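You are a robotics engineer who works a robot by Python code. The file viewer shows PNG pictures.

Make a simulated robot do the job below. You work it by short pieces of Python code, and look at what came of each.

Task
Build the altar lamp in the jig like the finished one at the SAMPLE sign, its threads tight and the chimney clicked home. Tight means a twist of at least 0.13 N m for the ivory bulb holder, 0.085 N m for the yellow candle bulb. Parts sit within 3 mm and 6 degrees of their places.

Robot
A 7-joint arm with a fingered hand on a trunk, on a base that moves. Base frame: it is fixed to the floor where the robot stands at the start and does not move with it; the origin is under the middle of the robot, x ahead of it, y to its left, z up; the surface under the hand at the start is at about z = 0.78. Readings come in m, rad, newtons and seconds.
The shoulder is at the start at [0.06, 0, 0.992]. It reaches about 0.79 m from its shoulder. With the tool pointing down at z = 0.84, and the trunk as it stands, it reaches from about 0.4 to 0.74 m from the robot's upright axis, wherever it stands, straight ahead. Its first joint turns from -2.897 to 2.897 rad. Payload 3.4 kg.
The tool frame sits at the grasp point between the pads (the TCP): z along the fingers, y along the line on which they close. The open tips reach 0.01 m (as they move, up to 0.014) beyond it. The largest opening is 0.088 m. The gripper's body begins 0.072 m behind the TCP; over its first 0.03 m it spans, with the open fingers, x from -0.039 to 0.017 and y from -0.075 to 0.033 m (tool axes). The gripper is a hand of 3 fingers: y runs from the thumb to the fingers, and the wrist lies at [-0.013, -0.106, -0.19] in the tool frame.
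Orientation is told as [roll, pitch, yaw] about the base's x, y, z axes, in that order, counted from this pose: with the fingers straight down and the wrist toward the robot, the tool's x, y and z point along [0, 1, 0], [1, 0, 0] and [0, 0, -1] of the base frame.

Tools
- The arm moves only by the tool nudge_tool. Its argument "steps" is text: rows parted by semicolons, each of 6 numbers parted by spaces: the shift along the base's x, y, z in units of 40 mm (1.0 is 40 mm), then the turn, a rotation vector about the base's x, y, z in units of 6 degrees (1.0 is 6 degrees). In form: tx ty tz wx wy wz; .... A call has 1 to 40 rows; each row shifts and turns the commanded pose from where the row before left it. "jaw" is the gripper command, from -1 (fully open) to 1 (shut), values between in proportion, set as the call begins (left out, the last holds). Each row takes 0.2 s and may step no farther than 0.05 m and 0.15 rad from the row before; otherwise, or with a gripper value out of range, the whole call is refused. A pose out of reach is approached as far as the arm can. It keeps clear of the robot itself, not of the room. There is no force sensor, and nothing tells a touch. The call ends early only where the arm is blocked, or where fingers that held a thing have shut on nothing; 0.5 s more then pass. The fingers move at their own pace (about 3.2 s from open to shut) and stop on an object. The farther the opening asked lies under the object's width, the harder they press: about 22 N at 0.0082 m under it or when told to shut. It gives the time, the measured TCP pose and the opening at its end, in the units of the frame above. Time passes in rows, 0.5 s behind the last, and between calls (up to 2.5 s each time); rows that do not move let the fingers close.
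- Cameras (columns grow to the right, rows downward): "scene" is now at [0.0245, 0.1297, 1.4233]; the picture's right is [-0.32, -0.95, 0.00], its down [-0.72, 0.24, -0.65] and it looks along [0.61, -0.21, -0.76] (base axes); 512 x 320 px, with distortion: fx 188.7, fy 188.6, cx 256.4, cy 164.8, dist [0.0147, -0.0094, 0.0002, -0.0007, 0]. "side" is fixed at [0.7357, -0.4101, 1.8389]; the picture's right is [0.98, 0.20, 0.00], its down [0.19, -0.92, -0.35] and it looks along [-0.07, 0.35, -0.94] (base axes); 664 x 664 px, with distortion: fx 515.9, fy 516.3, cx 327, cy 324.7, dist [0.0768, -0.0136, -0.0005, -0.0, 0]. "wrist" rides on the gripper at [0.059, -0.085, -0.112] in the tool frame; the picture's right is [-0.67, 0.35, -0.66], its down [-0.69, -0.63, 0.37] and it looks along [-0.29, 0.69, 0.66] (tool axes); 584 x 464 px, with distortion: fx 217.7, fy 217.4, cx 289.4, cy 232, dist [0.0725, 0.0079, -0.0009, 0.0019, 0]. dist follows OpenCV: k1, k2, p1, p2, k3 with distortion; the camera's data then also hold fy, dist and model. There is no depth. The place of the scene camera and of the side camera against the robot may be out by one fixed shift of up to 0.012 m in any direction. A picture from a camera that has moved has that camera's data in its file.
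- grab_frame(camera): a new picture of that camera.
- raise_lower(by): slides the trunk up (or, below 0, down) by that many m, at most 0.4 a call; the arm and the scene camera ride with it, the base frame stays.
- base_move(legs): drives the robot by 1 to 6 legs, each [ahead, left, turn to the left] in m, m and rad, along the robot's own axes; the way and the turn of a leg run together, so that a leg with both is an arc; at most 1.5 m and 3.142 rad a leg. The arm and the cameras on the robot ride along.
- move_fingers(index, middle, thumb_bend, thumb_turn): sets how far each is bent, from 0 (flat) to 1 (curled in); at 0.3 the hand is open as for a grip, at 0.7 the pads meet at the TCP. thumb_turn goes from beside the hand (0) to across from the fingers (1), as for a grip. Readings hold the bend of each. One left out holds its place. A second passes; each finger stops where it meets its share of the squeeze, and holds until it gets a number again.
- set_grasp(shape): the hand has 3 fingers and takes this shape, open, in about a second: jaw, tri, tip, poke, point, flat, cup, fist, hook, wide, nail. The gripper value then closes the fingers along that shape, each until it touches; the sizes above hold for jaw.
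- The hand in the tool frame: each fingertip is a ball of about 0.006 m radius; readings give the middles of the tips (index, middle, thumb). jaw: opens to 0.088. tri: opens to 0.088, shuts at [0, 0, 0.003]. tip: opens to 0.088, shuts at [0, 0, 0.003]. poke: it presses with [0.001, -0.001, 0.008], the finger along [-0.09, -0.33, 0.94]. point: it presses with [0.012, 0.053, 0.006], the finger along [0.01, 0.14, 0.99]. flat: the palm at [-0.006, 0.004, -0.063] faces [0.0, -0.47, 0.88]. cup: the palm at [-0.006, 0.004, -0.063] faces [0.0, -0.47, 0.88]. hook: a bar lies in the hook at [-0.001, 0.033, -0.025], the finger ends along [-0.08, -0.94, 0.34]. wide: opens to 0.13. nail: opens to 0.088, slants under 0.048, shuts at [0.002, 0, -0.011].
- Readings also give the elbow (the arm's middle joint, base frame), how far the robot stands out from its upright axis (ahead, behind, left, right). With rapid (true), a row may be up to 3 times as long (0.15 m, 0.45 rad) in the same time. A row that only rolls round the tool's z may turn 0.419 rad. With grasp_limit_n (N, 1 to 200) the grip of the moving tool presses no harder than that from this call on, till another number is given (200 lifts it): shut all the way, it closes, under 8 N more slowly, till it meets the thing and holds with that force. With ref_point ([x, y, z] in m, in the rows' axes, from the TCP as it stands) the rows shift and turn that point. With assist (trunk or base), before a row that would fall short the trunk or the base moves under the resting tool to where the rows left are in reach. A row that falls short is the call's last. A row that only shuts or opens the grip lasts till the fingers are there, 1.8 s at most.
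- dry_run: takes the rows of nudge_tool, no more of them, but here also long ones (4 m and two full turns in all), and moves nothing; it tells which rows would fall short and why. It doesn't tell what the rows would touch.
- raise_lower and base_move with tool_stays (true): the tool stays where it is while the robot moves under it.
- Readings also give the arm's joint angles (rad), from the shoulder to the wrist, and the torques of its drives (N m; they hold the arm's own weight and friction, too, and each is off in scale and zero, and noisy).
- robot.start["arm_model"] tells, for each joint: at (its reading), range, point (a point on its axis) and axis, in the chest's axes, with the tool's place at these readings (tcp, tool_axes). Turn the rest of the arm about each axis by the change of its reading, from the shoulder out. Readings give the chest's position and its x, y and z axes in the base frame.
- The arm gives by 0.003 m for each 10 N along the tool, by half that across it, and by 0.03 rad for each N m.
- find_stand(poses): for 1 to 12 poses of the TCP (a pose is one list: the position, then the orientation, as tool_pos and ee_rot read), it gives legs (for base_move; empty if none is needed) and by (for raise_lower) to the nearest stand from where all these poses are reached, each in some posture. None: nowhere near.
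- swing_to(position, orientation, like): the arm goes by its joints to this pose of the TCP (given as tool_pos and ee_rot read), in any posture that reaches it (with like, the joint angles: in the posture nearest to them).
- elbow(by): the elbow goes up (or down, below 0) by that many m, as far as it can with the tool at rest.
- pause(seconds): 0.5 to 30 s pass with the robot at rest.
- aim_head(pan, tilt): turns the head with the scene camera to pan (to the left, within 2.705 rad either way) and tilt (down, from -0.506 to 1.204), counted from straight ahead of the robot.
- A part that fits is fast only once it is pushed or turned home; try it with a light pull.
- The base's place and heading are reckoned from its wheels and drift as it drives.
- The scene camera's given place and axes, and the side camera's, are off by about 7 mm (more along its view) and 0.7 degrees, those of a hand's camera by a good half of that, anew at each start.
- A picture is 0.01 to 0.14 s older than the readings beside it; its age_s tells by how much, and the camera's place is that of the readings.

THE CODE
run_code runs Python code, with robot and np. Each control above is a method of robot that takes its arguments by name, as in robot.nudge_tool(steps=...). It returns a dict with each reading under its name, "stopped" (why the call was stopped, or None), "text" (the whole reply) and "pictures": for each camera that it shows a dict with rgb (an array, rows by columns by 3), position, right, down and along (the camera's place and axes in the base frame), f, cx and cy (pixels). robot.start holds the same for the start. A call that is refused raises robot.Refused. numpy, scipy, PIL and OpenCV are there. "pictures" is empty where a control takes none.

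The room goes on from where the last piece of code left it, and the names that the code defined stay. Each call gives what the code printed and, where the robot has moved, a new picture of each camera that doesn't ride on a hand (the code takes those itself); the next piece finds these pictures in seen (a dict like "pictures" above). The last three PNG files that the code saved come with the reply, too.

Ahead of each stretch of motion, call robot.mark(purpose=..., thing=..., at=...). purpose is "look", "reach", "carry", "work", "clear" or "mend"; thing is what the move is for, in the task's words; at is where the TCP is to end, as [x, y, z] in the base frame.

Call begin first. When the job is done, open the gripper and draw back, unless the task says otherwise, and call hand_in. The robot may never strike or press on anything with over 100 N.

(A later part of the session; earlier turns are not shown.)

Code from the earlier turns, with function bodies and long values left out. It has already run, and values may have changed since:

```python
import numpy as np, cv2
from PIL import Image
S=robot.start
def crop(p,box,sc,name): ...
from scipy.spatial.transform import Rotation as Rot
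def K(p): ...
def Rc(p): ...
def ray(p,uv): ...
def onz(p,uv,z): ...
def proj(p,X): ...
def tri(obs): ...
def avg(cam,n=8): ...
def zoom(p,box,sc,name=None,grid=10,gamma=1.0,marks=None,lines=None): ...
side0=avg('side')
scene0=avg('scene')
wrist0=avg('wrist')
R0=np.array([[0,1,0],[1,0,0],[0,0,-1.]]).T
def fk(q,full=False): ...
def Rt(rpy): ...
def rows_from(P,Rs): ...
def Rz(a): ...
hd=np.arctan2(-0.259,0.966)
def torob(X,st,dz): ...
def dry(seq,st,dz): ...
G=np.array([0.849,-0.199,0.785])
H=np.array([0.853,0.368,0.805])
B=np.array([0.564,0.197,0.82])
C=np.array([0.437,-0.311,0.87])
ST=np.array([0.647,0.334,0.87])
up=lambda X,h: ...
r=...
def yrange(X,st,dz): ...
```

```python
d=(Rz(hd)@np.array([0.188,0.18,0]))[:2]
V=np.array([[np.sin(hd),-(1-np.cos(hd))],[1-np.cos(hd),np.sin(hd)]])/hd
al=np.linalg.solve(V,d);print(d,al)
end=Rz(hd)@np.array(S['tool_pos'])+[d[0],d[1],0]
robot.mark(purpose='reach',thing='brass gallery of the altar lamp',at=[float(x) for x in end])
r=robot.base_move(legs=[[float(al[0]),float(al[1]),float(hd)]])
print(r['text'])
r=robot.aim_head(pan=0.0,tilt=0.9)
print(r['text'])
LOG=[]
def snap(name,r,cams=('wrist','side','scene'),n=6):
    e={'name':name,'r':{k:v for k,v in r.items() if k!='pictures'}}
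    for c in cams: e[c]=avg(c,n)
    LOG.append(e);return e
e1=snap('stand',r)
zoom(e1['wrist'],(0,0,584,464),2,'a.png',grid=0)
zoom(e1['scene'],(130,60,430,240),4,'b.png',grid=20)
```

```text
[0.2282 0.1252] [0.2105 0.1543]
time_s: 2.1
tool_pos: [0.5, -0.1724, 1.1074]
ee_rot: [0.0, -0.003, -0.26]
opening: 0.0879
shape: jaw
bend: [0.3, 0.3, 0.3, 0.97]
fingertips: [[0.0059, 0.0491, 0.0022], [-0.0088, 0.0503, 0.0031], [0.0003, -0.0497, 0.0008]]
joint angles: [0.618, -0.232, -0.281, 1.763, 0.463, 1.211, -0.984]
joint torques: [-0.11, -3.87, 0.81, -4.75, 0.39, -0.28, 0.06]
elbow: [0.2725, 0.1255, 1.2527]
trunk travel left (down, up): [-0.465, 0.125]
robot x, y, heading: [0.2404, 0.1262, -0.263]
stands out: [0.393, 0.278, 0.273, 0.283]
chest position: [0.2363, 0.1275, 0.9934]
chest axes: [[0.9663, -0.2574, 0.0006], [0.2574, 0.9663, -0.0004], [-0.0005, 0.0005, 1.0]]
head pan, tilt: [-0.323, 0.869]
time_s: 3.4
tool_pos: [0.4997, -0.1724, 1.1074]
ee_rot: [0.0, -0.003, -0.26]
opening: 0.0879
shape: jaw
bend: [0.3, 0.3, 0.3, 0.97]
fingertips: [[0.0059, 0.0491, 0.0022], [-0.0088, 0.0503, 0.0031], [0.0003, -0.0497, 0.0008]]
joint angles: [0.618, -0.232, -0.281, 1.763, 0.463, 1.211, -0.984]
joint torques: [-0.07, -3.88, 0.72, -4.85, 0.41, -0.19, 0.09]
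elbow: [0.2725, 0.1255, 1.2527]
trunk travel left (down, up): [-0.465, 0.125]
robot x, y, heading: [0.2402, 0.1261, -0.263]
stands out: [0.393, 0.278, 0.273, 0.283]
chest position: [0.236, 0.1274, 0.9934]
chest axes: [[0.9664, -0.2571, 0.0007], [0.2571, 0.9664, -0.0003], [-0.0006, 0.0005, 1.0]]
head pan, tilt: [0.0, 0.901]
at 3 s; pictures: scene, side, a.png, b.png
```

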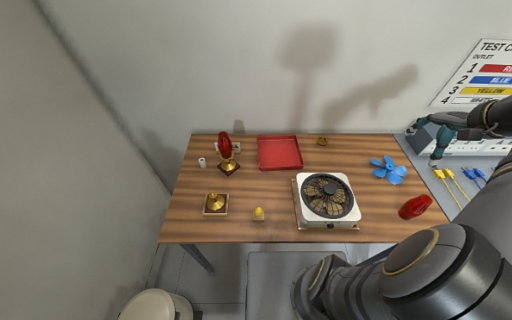

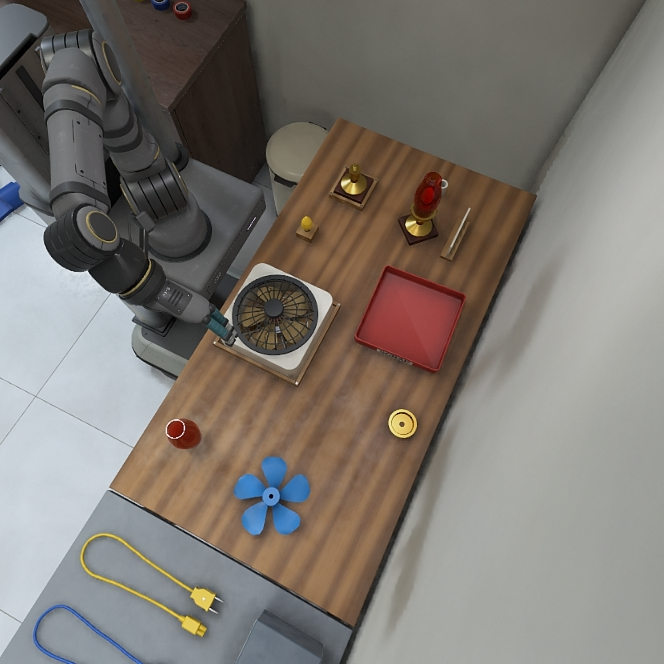

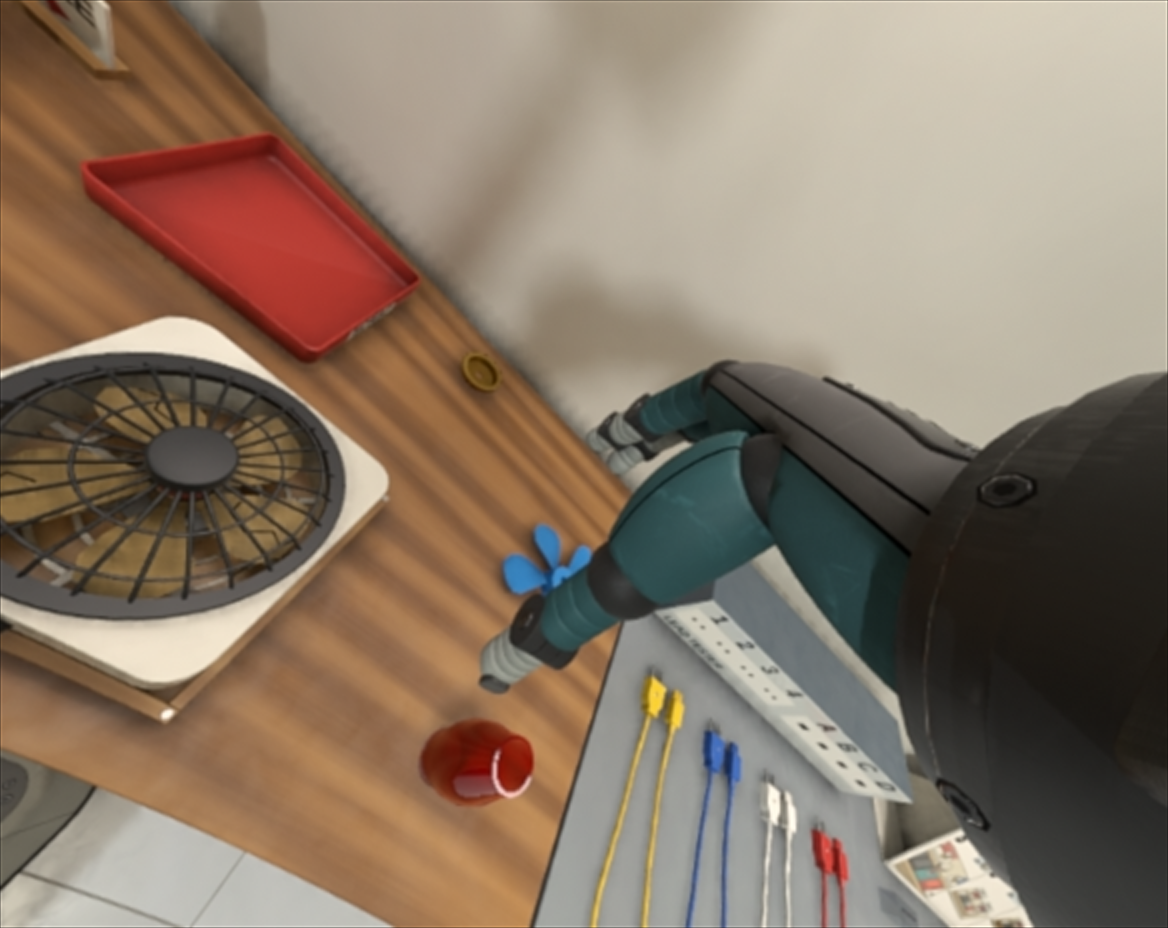

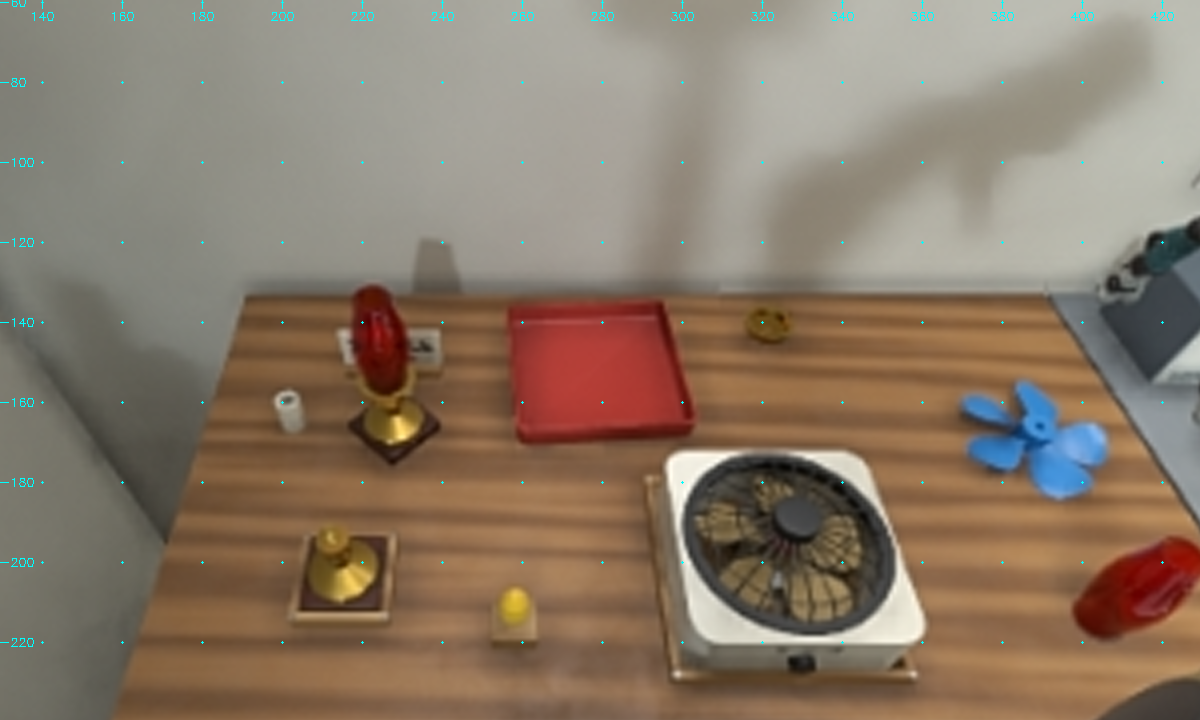

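```python
CMD={'p':np.array(r['tool_pos']),'R':Rt(r['ee_rot'])}
def jaw_for(o): return float(np.clip(1-2*o/0.088,-1,1))
def plan(wps,vmax=0.045,wmax=0.14,blend=0.04,ease=True):
    # wps: list of (pos, yaw or [r,p,y]); yaw is unwrapped; rounded corners
    e0=CMD.get('e')
    if e0 is None: e0=Rot.from_matrix(CMD['R']@R0.T).as_euler('xyz')
    W=[np.r_[CMD['p'],e0]]
    for p,y in wps: W.append(np.r_[p,([0,0,y] if np.isscalar(y) else y)])
    W=np.array(W,float)
    sc=np.r_[[1/vmax]*3,[1/wmax]*3]
    L=lambda d:max(np.linalg.norm(d[:3])/vmax,np.linalg.norm(d[3:])/wmax)
    pts=[W[0]]
    for i in range(1,len(W)-1):
        a,b,c=W[i-1],W[i],W[i+1]
        fa=min(.5,blend/max(np.linalg.norm((a-b)[:3]),1e-6));fc=min(.5,blend/max(np.linalg.norm((c-b)[:3]),1e-6))
        A=b+(a-b)*fa;Cc=b+(c-b)*fc
        for t in np.linspace(0,1,15): pts.append((1-t)**2*A+2*t*(1-t)*b+t*t*Cc)
    pts.append(W[-1]);pts=np.array(pts)
    s=np.r_[0,np.cumsum([L(d) for d in np.diff(pts,axis=0)])]
    tot=s[-1]
    n=max(1,int(np.ceil(tot)))
    while True:
        v=np.ones(n)
        if ease and n>=3: v[0]=v[-1]=.45
        if ease and n>=7: v[0]=v[-1]=.35;v[1]=v[-2]=.75
        if tot/v.sum()<=1.0: break
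        n+=1
    ss=np.r_[0,np.cumsum(v)]/v.sum()*tot
    Q=np.array([np.interp(ss,s,pts[:,k]) for k in range(6)]).T
    return Q
def Qrows(Q): return rows_from(Q[:,:3],[Rt(q[3:]) for q in Q])
def brief(r):
    print({k:r[k] for k in ('time_s','stopped','tool_pos','ee_rot','opening')});print('  tips',r['fingertips'],'bend',r['bend']);print('  q',r['joint angles'],'tau',r['joint torques'],'chest',r['chest position']);print('  cmd',CMD['p'],CMD.get('e'),'err mm',(np.array(r['tool_pos'])-CMD['p'])*1000)
def check(wps,**k):
    Q=plan(wps,**k);d=robot.dry_run(steps=Qrows(Q));print(len(Q)-1,'rows;',d['text'].split('\n')[0]);return 'would fall short' not in d
def go(wps,jaw=None,lim=None,hold=0,quiet=False,**k):
    global r
    Q=plan(wps,**k)
    if hold: Q=np.vstack([Q]+[Q[-1:]]*hold)
    st=Qrows(Q)
    d=robot.dry_run(steps=st)
    if 'would fall short' in d: raise Exception(d['text'])
    kw={}
    if jaw is not None: kw['jaw']=jaw
    if lim is not None: kw['grasp_limit_n']=lim
    r=robot.nudge_tool(steps=st,**kw)
    CMD['p']=Q[-1,:3].copy();CMD['e']=Q[-1,3:].copy();CMD['R']=Rt(Q[-1,3:])
    if not quiet or r['stopped']: brief(r)
    return r
def mark(purpose,thing,at): robot.mark(purpose=purpose,thing=thing,at=[round(float(x),4) for x in at])
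print(tri([(e1['wrist'],(240.5,185.7)),(e1['scene'],(321.7,140.3)),(side0,(402.3,423.2))]))
print(onz(e1['wrist'],(240.5,185.7),0.788))
tgt=np.array([0.835,-0.194,0.885])
mark('reach','brass gallery',[0.848,-0.199,0.79])
go([([0.74,-0.185,1.02],-0.45),(tgt,-0.5)],jaw=jaw_for(0.078),blend=0.1)
e2=snap('above gal',r)
zoom(e2['wrist'],(0,0,584,464),2,'a.png',grid=0)
```

```text
(array([ 0.8513, -0.1984,  0.7934]), [array([-1.7,  1.2]), array([ 1. , -0.6]), array([ 1.9, -0.8])])
[ 0.864  -0.2026  0.788 ]
{'time_s': 6.2, 'stopped': None, 'tool_pos': [0.837, -0.1931, 0.8834], 'ee_rot': [0.002, 0.003, -0.494], 'opening': 0.0788}
  tips [[0.0056, 0.0454, 0.0045], [-0.009, 0.0448, 0.0027], [0.0004, -0.0462, 0.0036]] bend [0.34, 0.35, 0.33, 0.98]
  q [0.229, 0.812, -0.093, 1.108, 0.166, 0.588, -0.143] tau [0.0, -12.3, 0.21, -4.78, 0.12, -0.49, 0.03] chest [0.2368, 0.1272, 0.9934]
  cmd [ 0.835 -0.194  0.885] [ 0.   0.  -0.5] err mm [ 2.   0.9 -1.6]
at 6 s; pictures: scene, side, a.png
```

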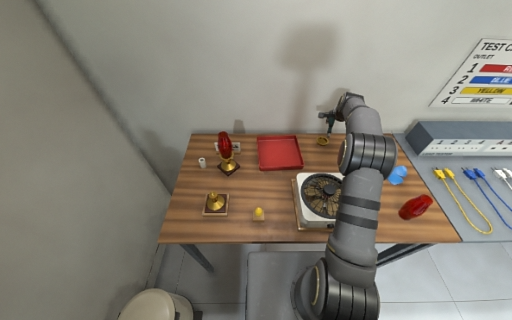

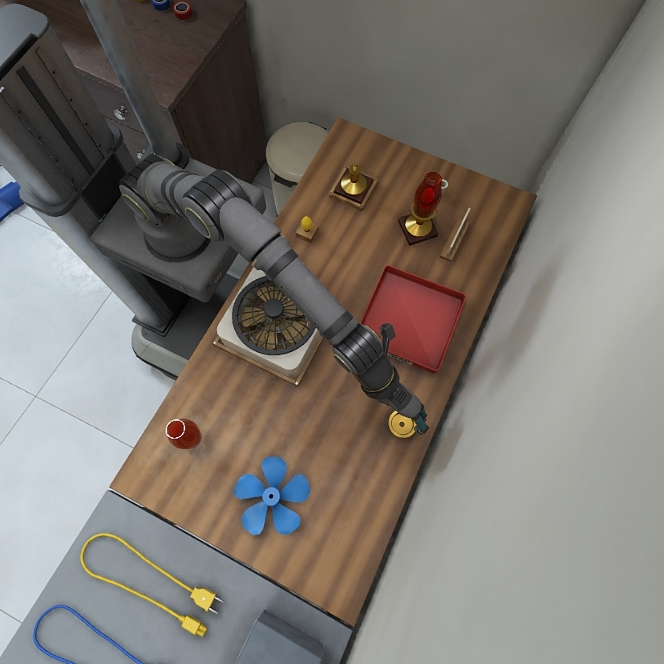

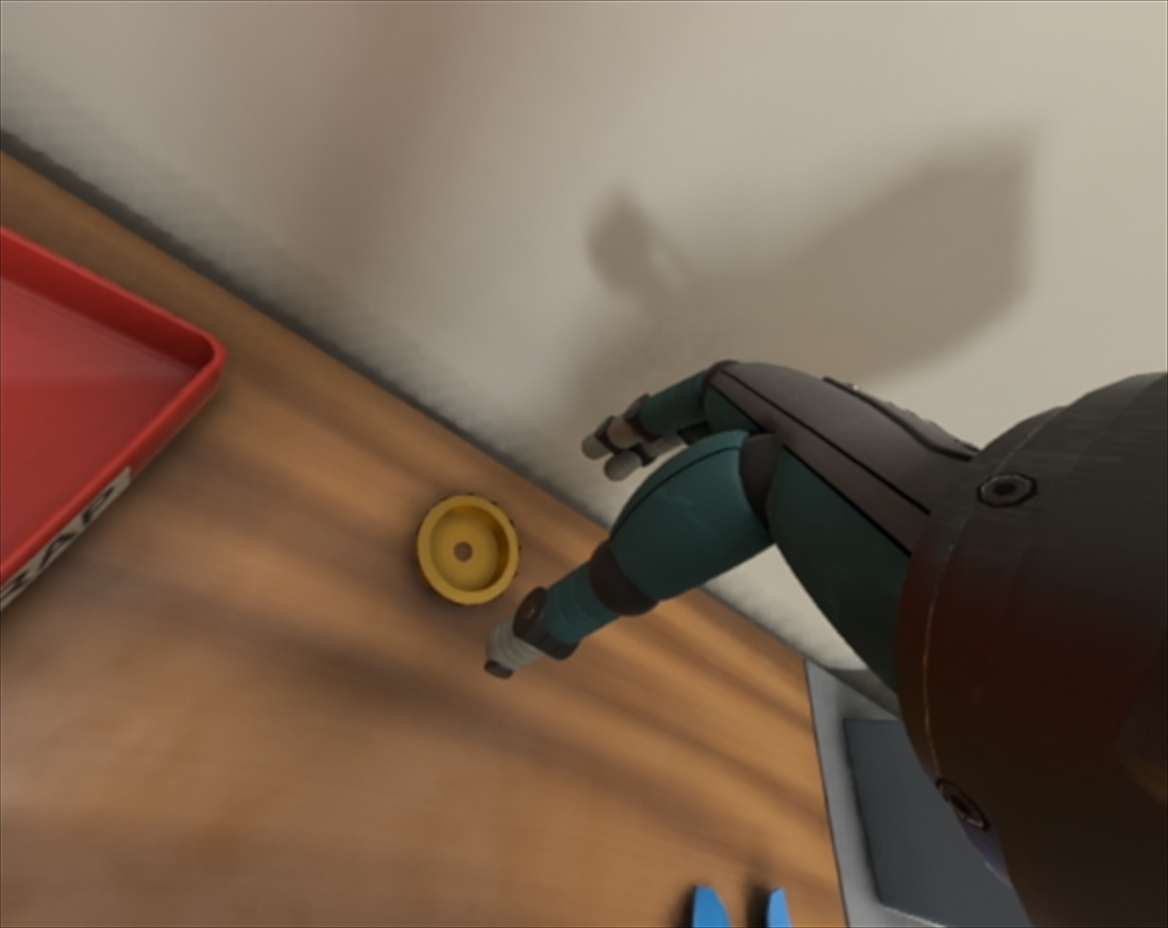

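```python
def T(e):
    rr=e['r'];return np.array(rr['tool_pos']),Rt(rr['ee_rot'])
def tipsW(e):
    p,R=T(e);return np.array(e['r']['fingertips'])@R.T+p
e0={'name':'start','r':{k:v for k,v in S.items() if k!='pictures'},'wrist':wrist0,'side':side0,'scene':scene0}
for e in (e0,e1,e2):
    p,R=T(e);w=e['wrist']
    print(R.T@(w['position']-p),Rot.from_matrix(R.T@Rc(w)).as_rotvec())
zoom(e2['wrist'],(200,235,275,345),9,'a.png',marks=proj(e2['wrist'],tipsW(e2)),gamma=.7)
zoom(e2['wrist'],(280,190,350,250),12,'b.png',marks=proj(e2['wrist'],tipsW(e2)),gamma=.7)
a=zoom(e2['side'],(380,395,440,445),10,marks=proj(e2['side'],tipsW(e2)),gamma=.7)
b=zoom(e2['scene'],(300,105,360,155),10,marks=proj(e2['scene'],tipsW(e2)),gamma=.7)
Image.fromarray(np.hstack([a,b])).save('c.png')
print(tri([(e1['wrist'],(240.5,185.7)),(e2['wrist'],(234,274.5))]))
```

```text
[ 0.06   -0.0851 -0.1128] [-0.7274  0.817   2.2806]
[ 0.0597 -0.0859 -0.1117] [-0.7282  0.8178  2.2815]
[ 0.0598 -0.0861 -0.1116] [-0.7245  0.816   2.2832]
(array([ 0.8588, -0.2008,  0.7927]), [array([-0.3, -0. ]), array([ 0.6, -0.2])])
at 6 s; pictures: a.png, b.png, c.png
```

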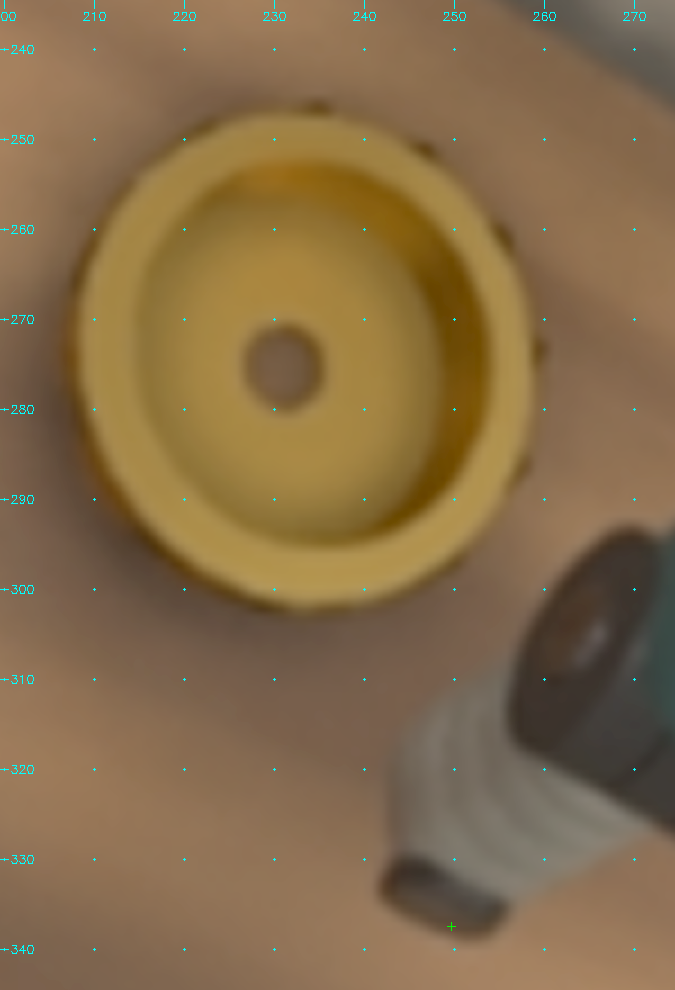

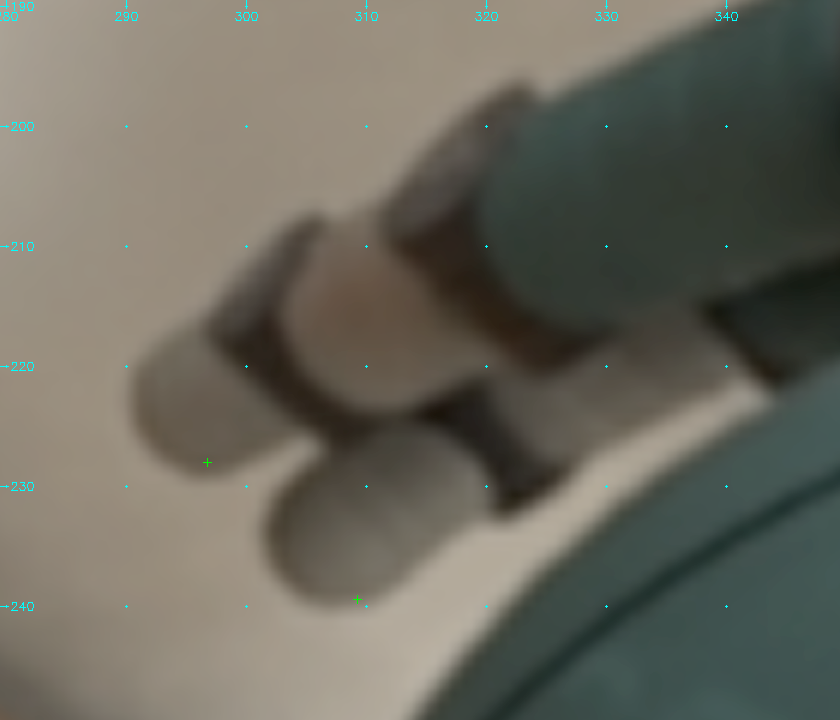

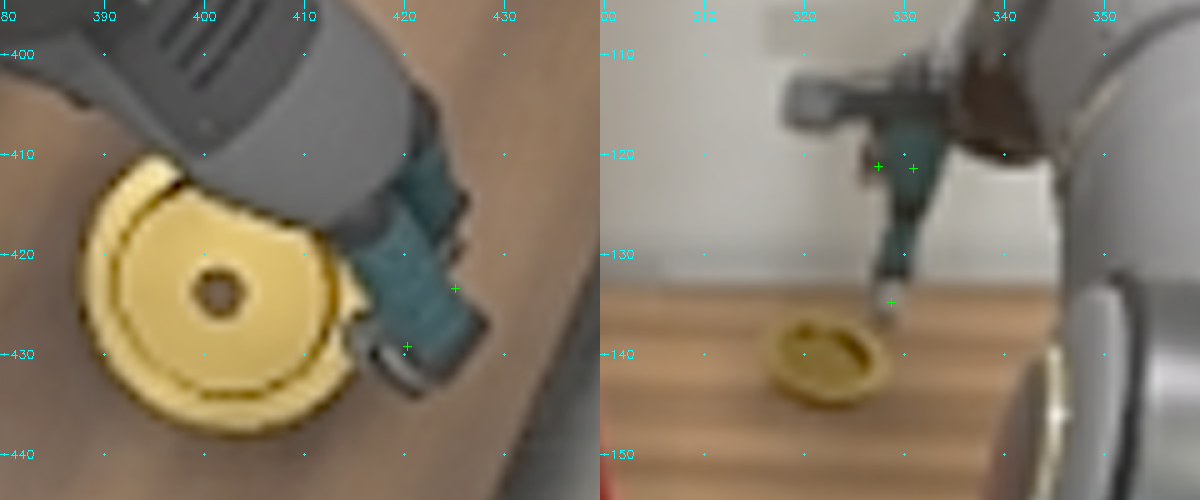

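```python
from scipy.optimize import least_squares
from scipy.ndimage import map_coordinates, gaussian_filter1d
ES=[e0,e1,e2]
tc0=np.mean([T(e)[1].T@(e['wrist']['position']-T(e)[0]) for e in ES],0)
Rc0=Rot.from_matrix([T(e)[1].T@Rc(e['wrist']) for e in ES]).mean().as_matrix()
def Tcam(e):
    w=e['wrist'];R=Rc(w)@Rc0.T;return w['position']-R@tc0,R
def Tm(e):
    a,b=T(e),Tcam(e);return (a[0]+b[0])/2,Rot.from_matrix([a[1],b[1]]).mean().as_matrix()
HE=np.r_[Rc0[:,1]*0.0047,0,0,0]
def mkcam(w,pos,R):
    c=dict(w);c['position']=pos;c['right'],c['down'],c['along']=R.T;return c
def camtool(e,he=None):
    he=HE if he is None else he
    return mkcam(e['wrist'],tc0+he[:3],Rot.from_rotvec(he[3:6]).as_matrix()@Rc0)
def camw(e,he=None,dp=None):
    he=HE if he is None else he
    p,R=Tm(e)
    if dp is None: dp=e.get('dp')
    if dp is not None: p=p+dp[:3];R=Rot.from_rotvec(dp[3:]).as_matrix()@R
    return mkcam(e['wrist'],p+R@(tc0+he[:3]),R@Rot.from_rotvec(he[3:6]).as_matrix()@Rc0)
def circ(c,rad,n=72,ax=(0,0,1),a=None):
    ax=np.array(ax,float);ax/=np.linalg.norm(ax);u=np.array([1.,0,0]);u-=ax*(u@ax);u/=np.linalg.norm(u);v=np.cross(ax,u)
    if a is None: a=np.linspace(0,2*np.pi,n+1)
    return np.array(c)+rad*(np.outer(np.cos(a),u)+np.outer(np.sin(a),v))
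def edges(rgb,uv,nrm=None,w=2.5,thr=3,chan=None,sign=0):
    uv=np.array(uv,float)
    if nrm is None:
        t=np.gradient(uv,axis=0);nrm=np.c_[t[:,1],-t[:,0]];nrm/=np.linalg.norm(nrm,axis=1)[:,None]
        if np.mean(np.sum(nrm*(uv-uv.mean(0)),1))<0: nrm=-nrm
    s=np.arange(-w-1,w+1.01,.125);out=[]
    P=uv[:,None,:]+s[None,:,None]*nrm[:,None,:]
    I=np.stack([map_coordinates(rgb[...,k].astype(float),[P[...,1],P[...,0]],order=3,mode='nearest') for k in range(3)],-1)
    g=gaussian_filter1d(I,3,axis=1,order=1)*8
    if chan is None: m=np.linalg.norm(g,axis=2)
    else:
        m=g@np.array(chan,float);m=np.abs(m) if sign==0 else m*sign
    for i in range(len(uv)):
        k=8+np.argmax(m[i,8:-8])
        if m[i,k]>thr and 8<k<len(s)-9: out.append(P[i,k])
    return np.array(out)
def nrays(c,uv):
    n=cv2.undistortPointsIter(np.array(uv,float).reshape(-1,1,2),K(c),np.array(c['dist']),None,None,(3,50,1e-10))[:,0]
    d=np.c_[n,np.ones(len(n))];return d/np.linalg.norm(d,axis=1)[:,None]
def circres(c,D,cen,rad,ax=(0,0,1)):
    # D: unit rays in camera axes; angular distance (px) to the circle
    ax=np.array(ax,float);ax/=np.linalg.norm(ax)
    d=D@np.array([c['right'],c['down'],c['along']]);o=c['position']
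    t=((cen-o)@ax)/(d@ax);X=o+d*t[:,None];v=X-cen;rr=np.linalg.norm(v,axis=1);u=v/rr[:,None]
    tg=np.cross(ax,u);n=np.cross(d,tg);n/=np.linalg.norm(n,axis=1)[:,None]
    return (rr-rad)*np.abs(np.sum(n*u,1))/t*c['f']
def ptres(c,D,X):
    Y=np.array([c['right'],c['down'],c['along']])@(X-c['position']);Y=Y/np.linalg.norm(Y)
    return (Y-D)[:2]*c['f']
def fit2d(rgb,c,rad,a0,a1):
    for it in range(3):
        a=np.radians(np.linspace(a0,a1,30));n=np.c_[np.cos(a),np.sin(a)]
        E=edges(rgb,np.array(c)+rad*n,n,w=1.5,thr=2)
        x=least_squares(lambda x:np.linalg.norm(E-x[:2],axis=1)-x[2],[*c,rad],loss='soft_l1',f_scale=.2).x;c,rad=x[:2],x[2]
    return x
print(fit2d(e2['wrist']['rgb'],(297,222.8),6.5,65,235),fit2d(e2['wrist']['rgb'],(308,233.7),6.5,55,215))
c2=camw(e2)
x=np.r_[onz(c2,(233.5,274.5),0.791),0.029,0.0225,0.011,0.0055]
for it in range(3):
    Ei=edges(c2['rgb'],proj(c2,circ(x[:3],x[4])),w=2 if it==0 else 1.2,chan=(1,1,1),sign=1)
    Eo=edges(c2['rgb'],proj(c2,circ(x[:3],x[3])),w=2 if it==0 else 1.2,chan=(1,1,0),sign=-1)
    Eh=edges(c2['rgb'],proj(c2,circ(x[:3]-[0,0,x[5]],x[6],24)),w=2,chan=(1,1,-2),sign=1)
    Di,Do,Dh=[nrays(c2,E) for E in (Ei,Eo,Eh)]
    f=lambda x:np.r_[circres(c2,Do,x[:3],x[3]),circres(c2,Di,x[:3],x[4]),circres(c2,Dh,x[:3]-[0,0,x[5]],x[6]),(x[2]-0.791)*1e4]
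    s=least_squares(f,x,loss='soft_l1',f_scale=.3,x_scale=1e-3);x=s.x;print(x,np.std(s.fun))
e2['galE']=(Do,Di,Dh)
zoom(c2,(200,235,275,315),10,'a.png',marks=np.vstack([Ei,Eo,Eh]),gamma=.7)
# table's back edge
for uv in [(0,75),(150,168),(400,328)]: print(Rz(-hd)@onz(c2,uv,0.777))
print(Rz(-hd)@x[:3])
```

```text
[296.7648 222.9158   6.3726] [307.8105 234.0045   6.32  ]
[ 0.8565 -0.2036  0.791   0.0282  0.0226  0.0105  0.0053] 0.259238421928656
[ 0.8565 -0.2036  0.791   0.0282  0.0226  0.0099  0.005 ] 0.10557216761090105
[ 0.8565 -0.2036  0.791   0.0282  0.0226  0.0099  0.005 ] 0.10642450299707117
[0.9442 0.2407 0.777 ]
[0.945  0.1432 0.777 ]
[ 0.9462 -0.3375  0.777 ]
[0.88   0.0252 0.791 ]
at 6 s; pictures: a.png
```

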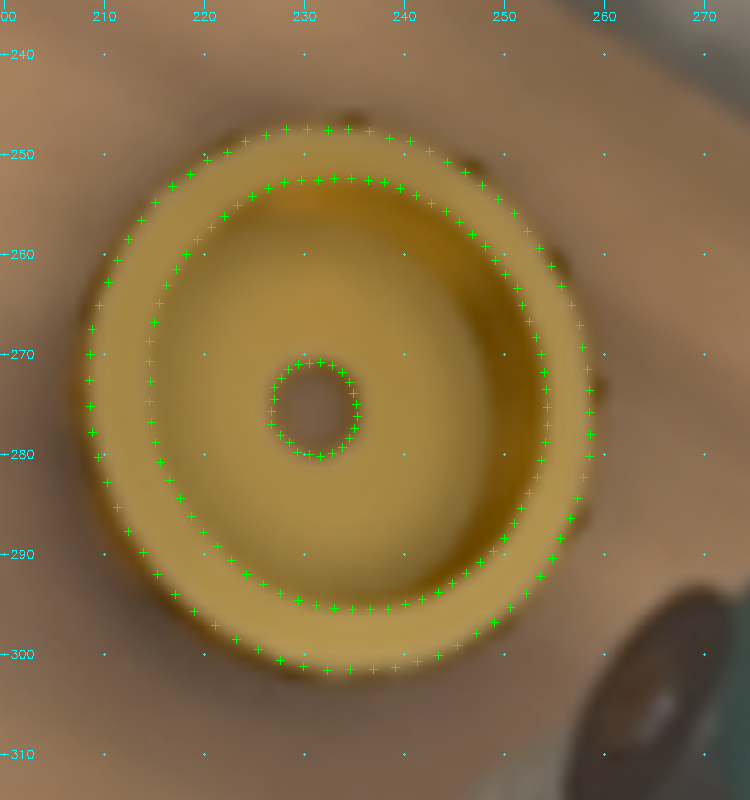

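```python
mark('reach','brass gallery',[0.856,-0.203,0.793])
go([([0.8535,-0.2015,0.818],-0.6)],jaw=jaw_for(0.071),vmax=0.03)
e3=snap('near gal',r)
c3=camw(e3)
def galfit(c,x,fix,mask=None):
    for it in range(3):
        w=2.5 if it==0 else 1.2
        Ei=edges(c['rgb'],proj(c,circ(x[:3],x[4])),w=w,chan=(1,1,1),sign=1)
        Eo=edges(c['rgb'],proj(c,circ(x[:3],x[3])),w=w,chan=(1,1,0),sign=-1)
        Eh=edges(c['rgb'],proj(c,circ(x[:3]-[0,0,x[5]],x[6],24)),w=2,chan=(1,1,-2),sign=1)
        Di,Do,Dh=[nrays(c,E) for E in (Ei,Eo,Eh)]
        f=lambda x:np.r_[circres(c,Do,x[:3],x[3]),circres(c,Di,x[:3],x[4]),circres(c,Dh,x[:3]-[0,0,x[5]],x[6]),(x[2]-fix)*1e4]
        s=least_squares(f,x,loss='cauchy',f_scale=.3,x_scale=1e-3);x=s.x
    print(x,np.median(np.abs(s.fun)))
    return x,(Do,Di,Dh),np.vstack([Ei,Eo,Eh])
x2=x.copy()
x3,e3['galE'],E=galfit(c3,x2,0.791)
zoom(c3,(200,210,340,350),7,'a.png',marks=E,gamma=.7,lines=[proj(c3,circ(x2[:3],x2[3]))])
zoom(c3,(0,0,584,464),2,'b.png',grid=0)
```

```text
{'time_s': 7.5, 'stopped': None, 'tool_pos': [0.8544, -0.2008, 0.8162], 'ee_rot': [-0.005, 0.008, -0.601], 'opening': 0.0709}
  tips [[0.0055, 0.0411, 0.0041], [-0.0097, 0.0402, 0.0028], [-0.0001, -0.0412, 0.0031]] bend [0.38, 0.38, 0.38, 0.99]
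  q [0.159, 1.007, -0.183, 0.997, 0.147, 0.511, 0.028] tau [-0.41, -13.05, -0.52, -4.63, 0.02, -0.51, 0.09] chest [0.2378, 0.1263, 0.9931]
  cmd [ 0.8535 -0.2015  0.818 ] [ 0.   0.  -0.6] err mm [ 0.9  0.7 -1.8]
[ 0.8556 -0.2035  0.791   0.028   0.0225  0.0099  0.0051] 0.07430807416591606
at 8 s; pictures: scene, side, a.png, b.png
```

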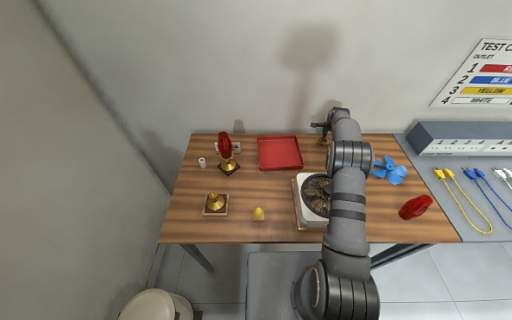

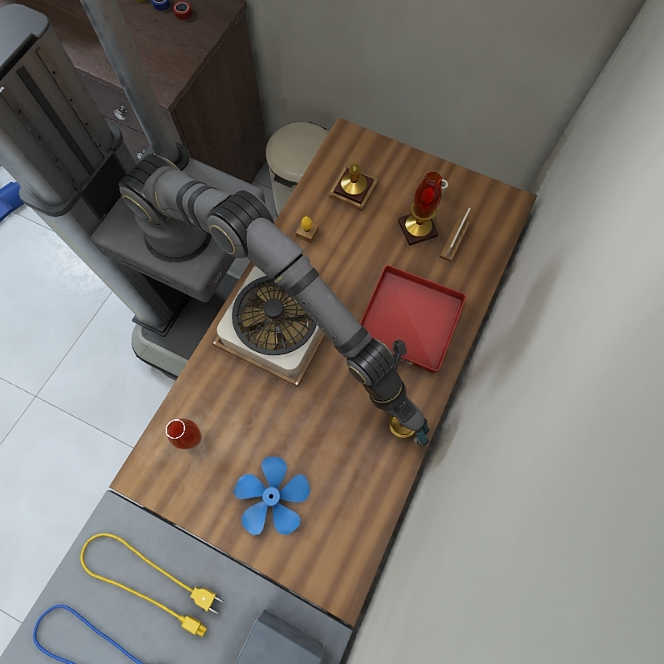

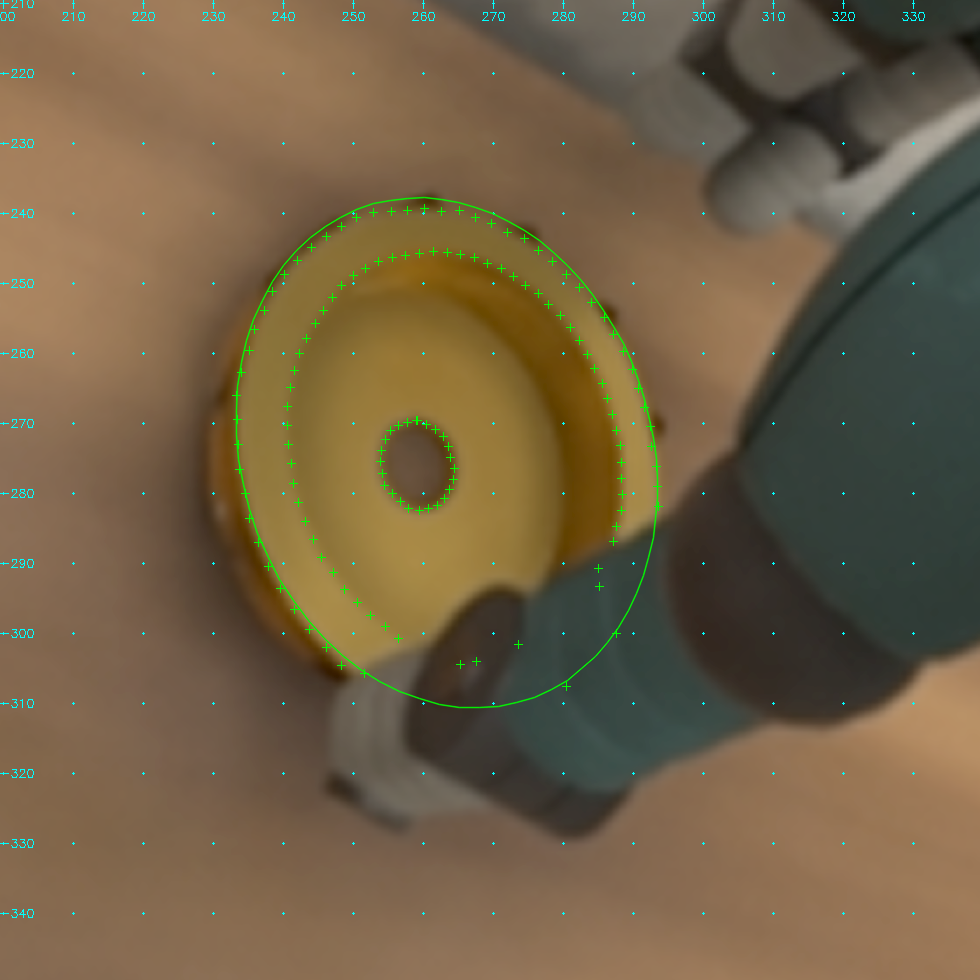

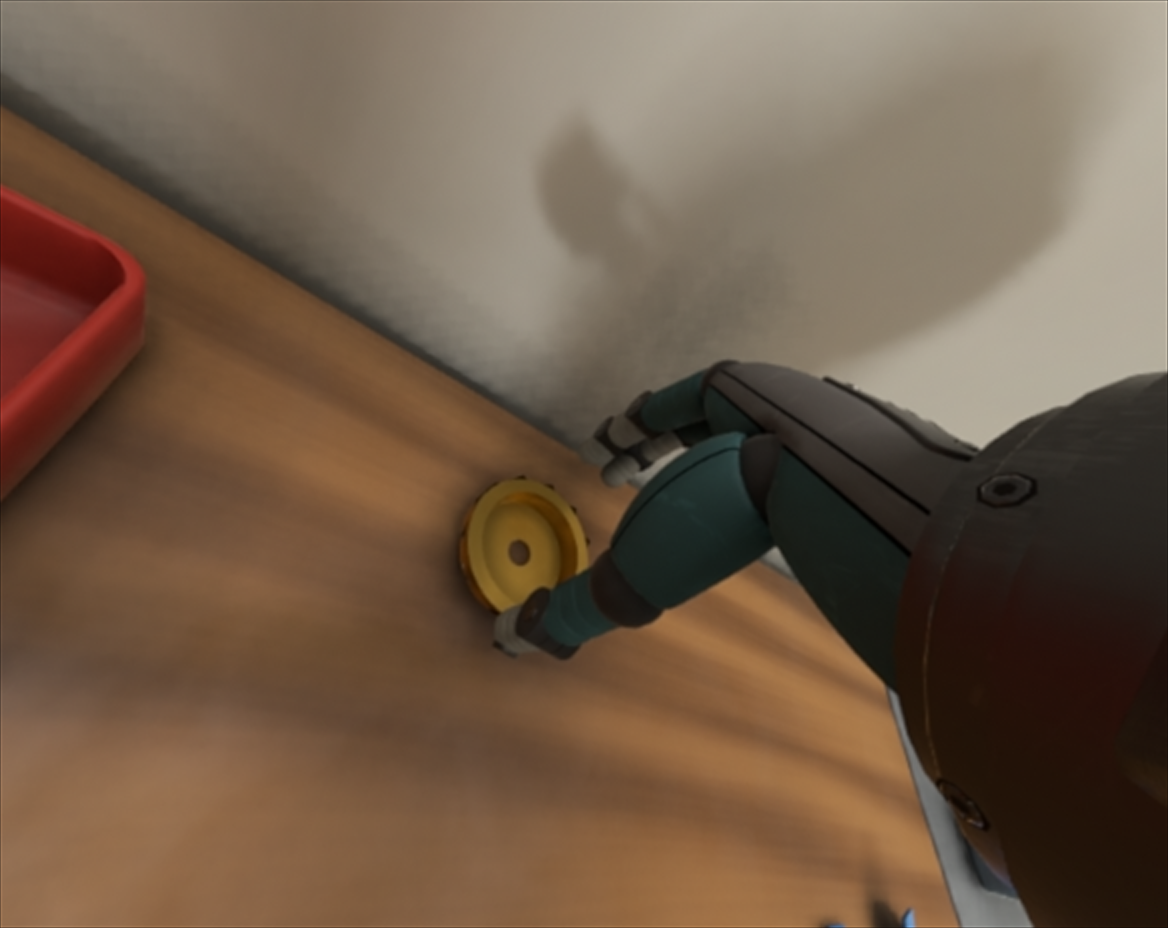

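```python
a=zoom(c3,(222,230,282,315),10,gamma=.6,grid=0)
b=zoom(c3,(222,230,282,315),10,gamma=.6,lines=[proj(c3,circ(x3[:3]-[0,0,h],0.028)) for h in (0.006,0.012)])
Image.fromarray(np.hstack([a,b])).save('a.png')
def ortho(c,cen,half,res,z,ang=0):
    g=np.arange(-half,half,res);U,V=np.meshgrid(g,g)
    X=np.c_[-V.ravel(),-U.ravel(),0*U.ravel()]@Rz(ang).T+[cen[0],cen[1],z]
    uv=proj(c,X).reshape(len(g),len(g),2).astype(np.float32)
    return cv2.remap(c['rgb'],uv[...,0],uv[...,1],cv2.INTER_CUBIC)
cen=Rz(hd)@np.array([0.80,0.06,0])
c1=camw(e1)
for z in np.arange(0.770,0.788,0.002):
    A=[ortho(c,cen,0.035,0.001,z,hd).astype(float).mean(2) for c in (c1,c2,c3)]
    A=[cv2.GaussianBlur(q,(0,0),1.5)-cv2.GaussianBlur(q,(0,0),8) for q in A]
    print(round(z,3),np.corrcoef([q.ravel() for q in A])[[0,0,1],[1,2,2]])
# table's back edge
for c in (c1,c2,c3):
    X=np.array([Rz(hd)@[0.945,t,0.778] for t in np.linspace(0.04,0.11,15)]);uv=proj(c,X)
    t=uv[-1]-uv[0];n=np.array([t[1],-t[0]])/np.linalg.norm(t)
    E=edges(c['rgb'],uv,np.tile(n,(len(uv),1)),w=3,chan=(1,0,-1))
    print([np.mean([(Rz(-hd)@onz(c,q,z))[0] for q in E]).round(4) for z in (0.772,0.776,0.78,0.784)])
```

```text
0.77 [0.3495 0.1087 0.1521]
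0.772 [0.4927 0.0695 0.1474]
0.774 [0.6138 0.0654 0.144 ]
0.776 [0.7189 0.0828 0.1405]
0.778 [0.8041 0.1177 0.135 ]
0.78 [0.8546 0.1605 0.1322]
0.782 [0.855  0.1954 0.1264]
0.784 [0.7978 0.2124 0.1233]
0.786 [0.6854 0.203  0.1195]
0.788 [0.5361 0.1756 0.1136]
[np.float64(0.9521), np.float64(0.9475), np.float64(0.9428), np.float64(0.9382)]
[np.float64(0.949), np.float64(0.946), np.float64(0.9431), np.float64(0.9401)]
[np.float64(0.9485), np.float64(0.945), np.float64(0.9415), np.float64(0.938)]
at 8 s; pictures: a.png
```

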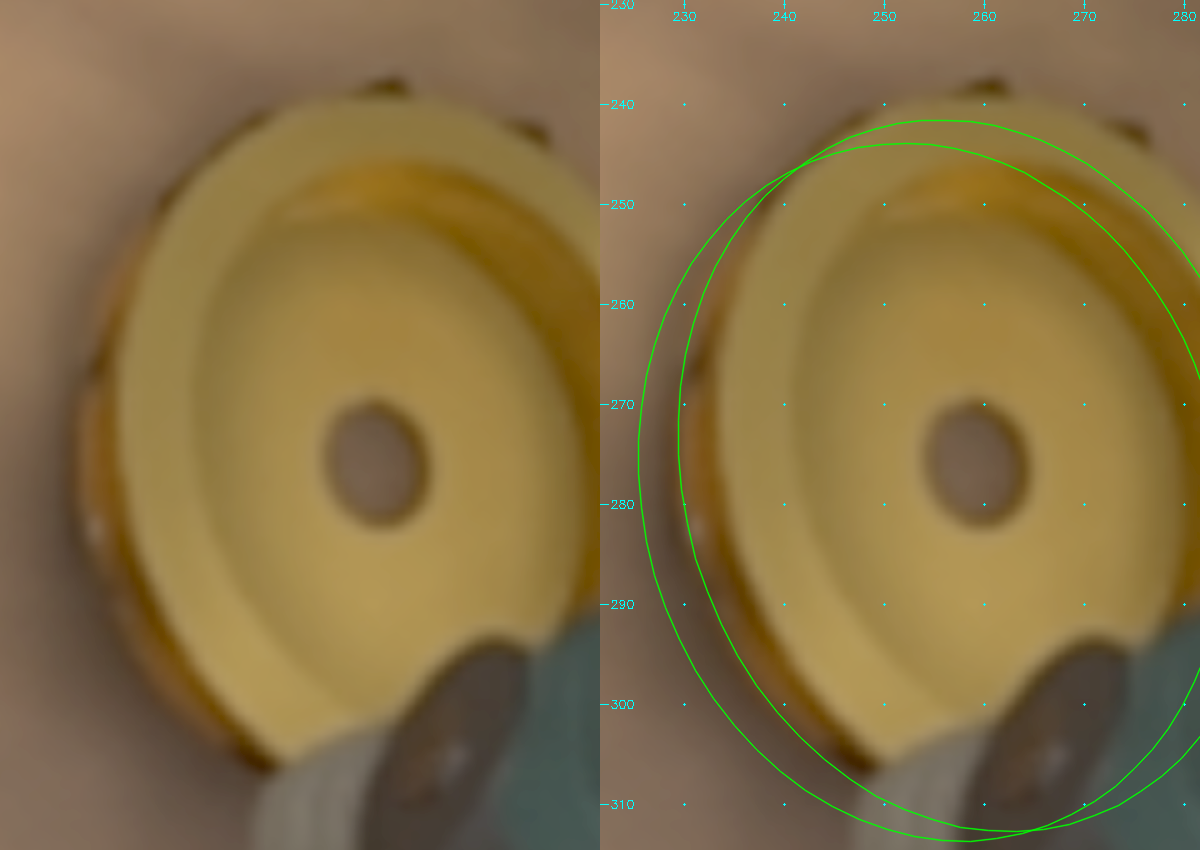

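```python
def grip(jaw,lim=None,n=1):
    global r
    kw={} if lim is None else {'grasp_limit_n':lim}
    r=robot.nudge_tool(steps='; '.join(['0 0 0 0 0 0']*n),jaw=jaw,**kw);brief(r);return r
mark('reach','brass gallery',[0.856,-0.203,0.790])
go([([0.8553,-0.2034,0.7918],-0.6)],vmax=0.015)
e4=snap('at gal',r,('wrist',))
grip(1,12)
e5=snap('grip gal',r,('wrist',))
a=zoom(e4['wrist'],(230,205,330,340),6,gamma=.7,lines=[proj(camw(e4),circ(x3[:3],x3[3]))],marks=proj(camtool(e4),e4['r']['fingertips']))
b=zoom(e5['wrist'],(230,205,330,340),6,gamma=.7,lines=[proj(camw(e5),circ(x3[:3],x3[3]))],marks=proj(camtool(e5),e5['r']['fingertips']))
Image.fromarray(np.hstack([a,b])).save('a.png')
```

```text
{'time_s': 8.5, 'stopped': None, 'tool_pos': [0.8576, -0.2031, 0.791], 'ee_rot': [-0.004, 0.006, -0.599], 'opening': 0.071}
  tips [[0.0048, 0.0415, 0.0025], [-0.0097, 0.0402, 0.0028], [0.0, -0.0418, 0.0035]] bend [0.38, 0.38, 0.37, 0.98]
  q [0.164, 1.068, -0.178, 0.974, 0.15, 0.473, 0.028] tau [-0.41, -14.02, -0.22, -4.67, 0.08, -0.5, 0.08] chest [0.2378, 0.1263, 0.9931]
  cmd [ 0.8553 -0.2034  0.7918] [ 0.   0.  -0.6] err mm [ 2.3  0.3 -0.8]
{'time_s': 10.4, 'stopped': None, 'tool_pos': [0.8576, -0.2028, 0.7907], 'ee_rot': [-0.004, 0.006, -0.599], 'opening': 0.0469}
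  tips [[0.0057, 0.0276, 0.0048], [-0.0089, 0.0285, 0.003], [0.0003, -0.0315, 0.0026]] bend [0.5, 0.49, 0.47, 0.99]
  q [0.164, 1.066, -0.178, 0.976, 0.15, 0.471, 0.028] tau [0.0, -13.89, -0.19, -4.83, 0.07, -0.5, 0.07] chest [0.2378, 0.1263, 0.9931]
  cmd [ 0.8553 -0.2034  0.7918] [ 0.   0.  -0.6] err mm [ 2.3  0.6 -1.1]
at 10 s; pictures: scene, side, a.png
```

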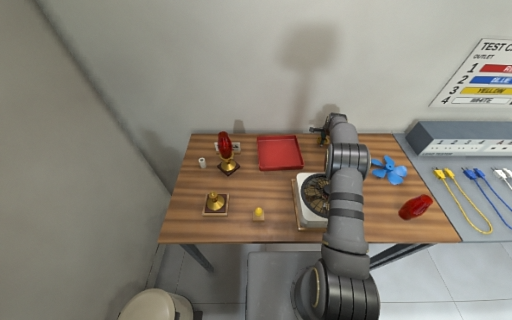

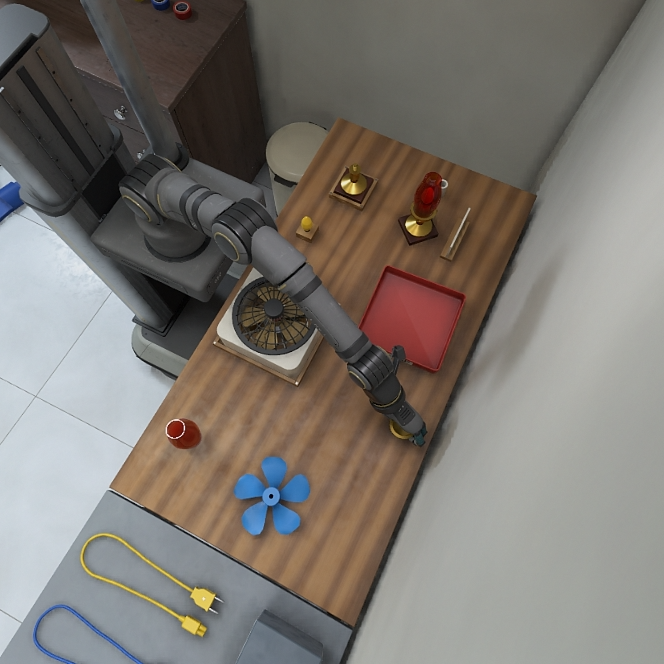

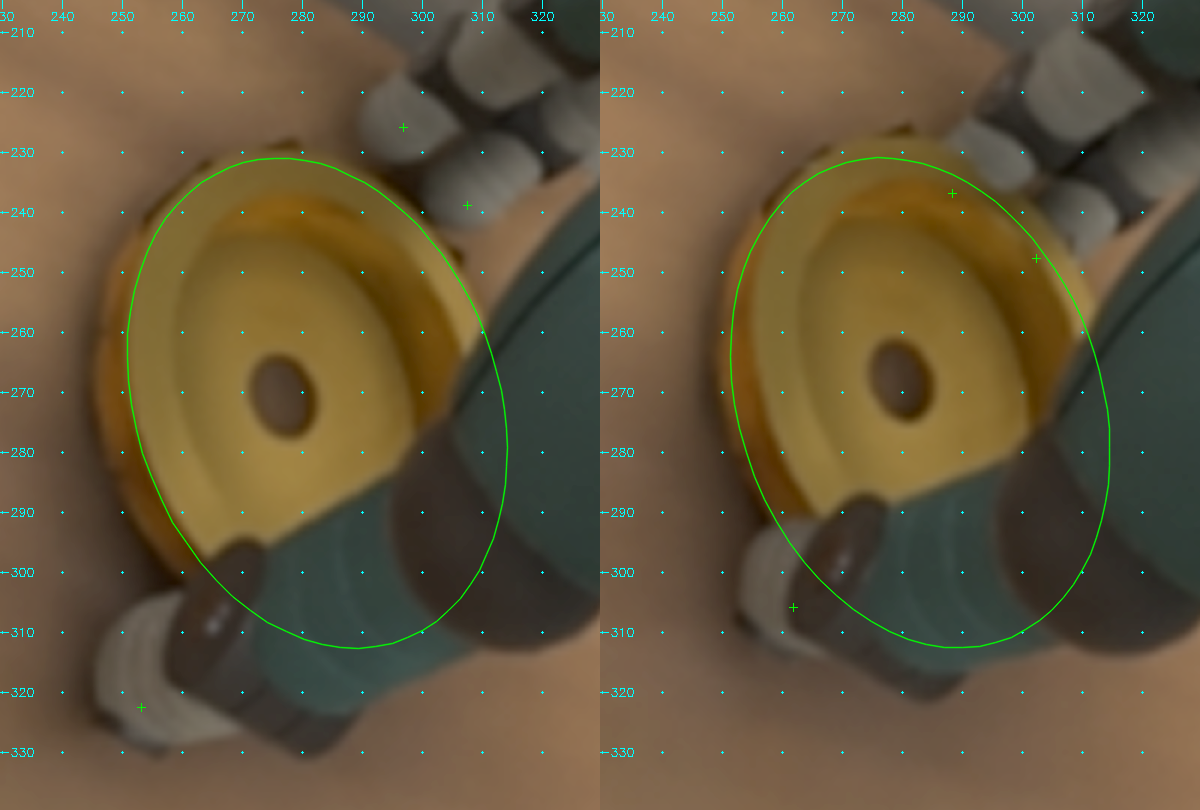

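```python
GD=dict(ro=0.028,ri=0.0225,d=0.0099,rh=0.0051)
def axis(a): 
    v=np.array([a[0],a[1],1.]);return v/np.linalg.norm(v)
def thumbmask(E,line=((262,289),(305,276)),xmax=308):
    (a,b),(c,d)=line
    return E[(E[:,1]<b+(E[:,0]-a)*(d-b)/(c-a)-2)&(E[:,0]<xmax)] if len(E) else np.zeros((0,2))
def galpose(c,x,w0=4,hole=True,msk=thumbmask):
    for it in range(4):
        w=[w0,2.5,1.3,1.2][it];ax=axis(x[3:5])
        Ei=msk(edges(c['rgb'],proj(c,circ(x[:3],GD['ri'],ax=ax)),w=w,chan=(1,1,1),sign=1))
        Eo=msk(edges(c['rgb'],proj(c,circ(x[:3],GD['ro'],ax=ax)),w=w,chan=(0,1,0),sign=-1,thr=2))
        Eh=edges(c['rgb'],proj(c,circ(x[:3]-ax*GD['d'],GD['rh'],24,ax=ax)),w=w,chan=(1,1,-1),sign=1) if hole else Ei[:1]
        Di,Do,Dh=[nrays(c,E) for E in (Ei,Eo,Eh)]
        def f(x):
            ax=axis(x[3:5]);return np.r_[circres(c,Do,x[:3],GD['ro'],ax),circres(c,Di,x[:3],GD['ri'],ax),circres(c,Dh,x[:3]-ax*GD['d'],GD['rh'],ax)*(1 if hole else 0)]
        s=least_squares(f,x,loss='cauchy',f_scale=[1,.5,.3,.3][it],x_scale=[1e-3]*3+[.02]*2);x=s.x
    print('gal',x,np.median(np.abs(s.fun)))
    return x,(Do,Di,Dh),np.vstack([Ei,Eo,Eh])
x4,e4['galE'],E4=galpose(camw(e4),np.r_[x3[:3],0,0])
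x5,_,E5=galpose(camw(e5),np.r_[x4[:3]+[0.001,0,0.002],0,0])
p,R=Tm(e5);print('in tool',R.T@(x5[:3]-p),R.T@axis(x5[3:]))
print(T(e4)[0],Tcam(e4)[0],T(e3)[0],Tcam(e3)[0])
a=zoom(e4['wrist'],(230,205,330,340),6,gamma=.7,marks=E4)
b=zoom(e5['wrist'],(230,205,330,340),6,gamma=.7,marks=E5)
Image.fromarray(np.hstack([a,b])).save('a.png')
```

```text
gal [ 0.8568 -0.2036  0.7908 -0.0019  0.0022] 0.11581120098622974
gal [ 0.8588 -0.2054  0.792   0.0098 -0.0139] 0.08835643648127467
in tool [-0.0019  0.0024 -0.0017] [-0.0105  0.0111 -0.9999]
[ 0.8576 -0.2031  0.791 ] [ 0.8581 -0.2023  0.7901] [ 0.8544 -0.2008  0.8162] [ 0.8548 -0.2004  0.8156]
at 10 s; pictures: a.png
```

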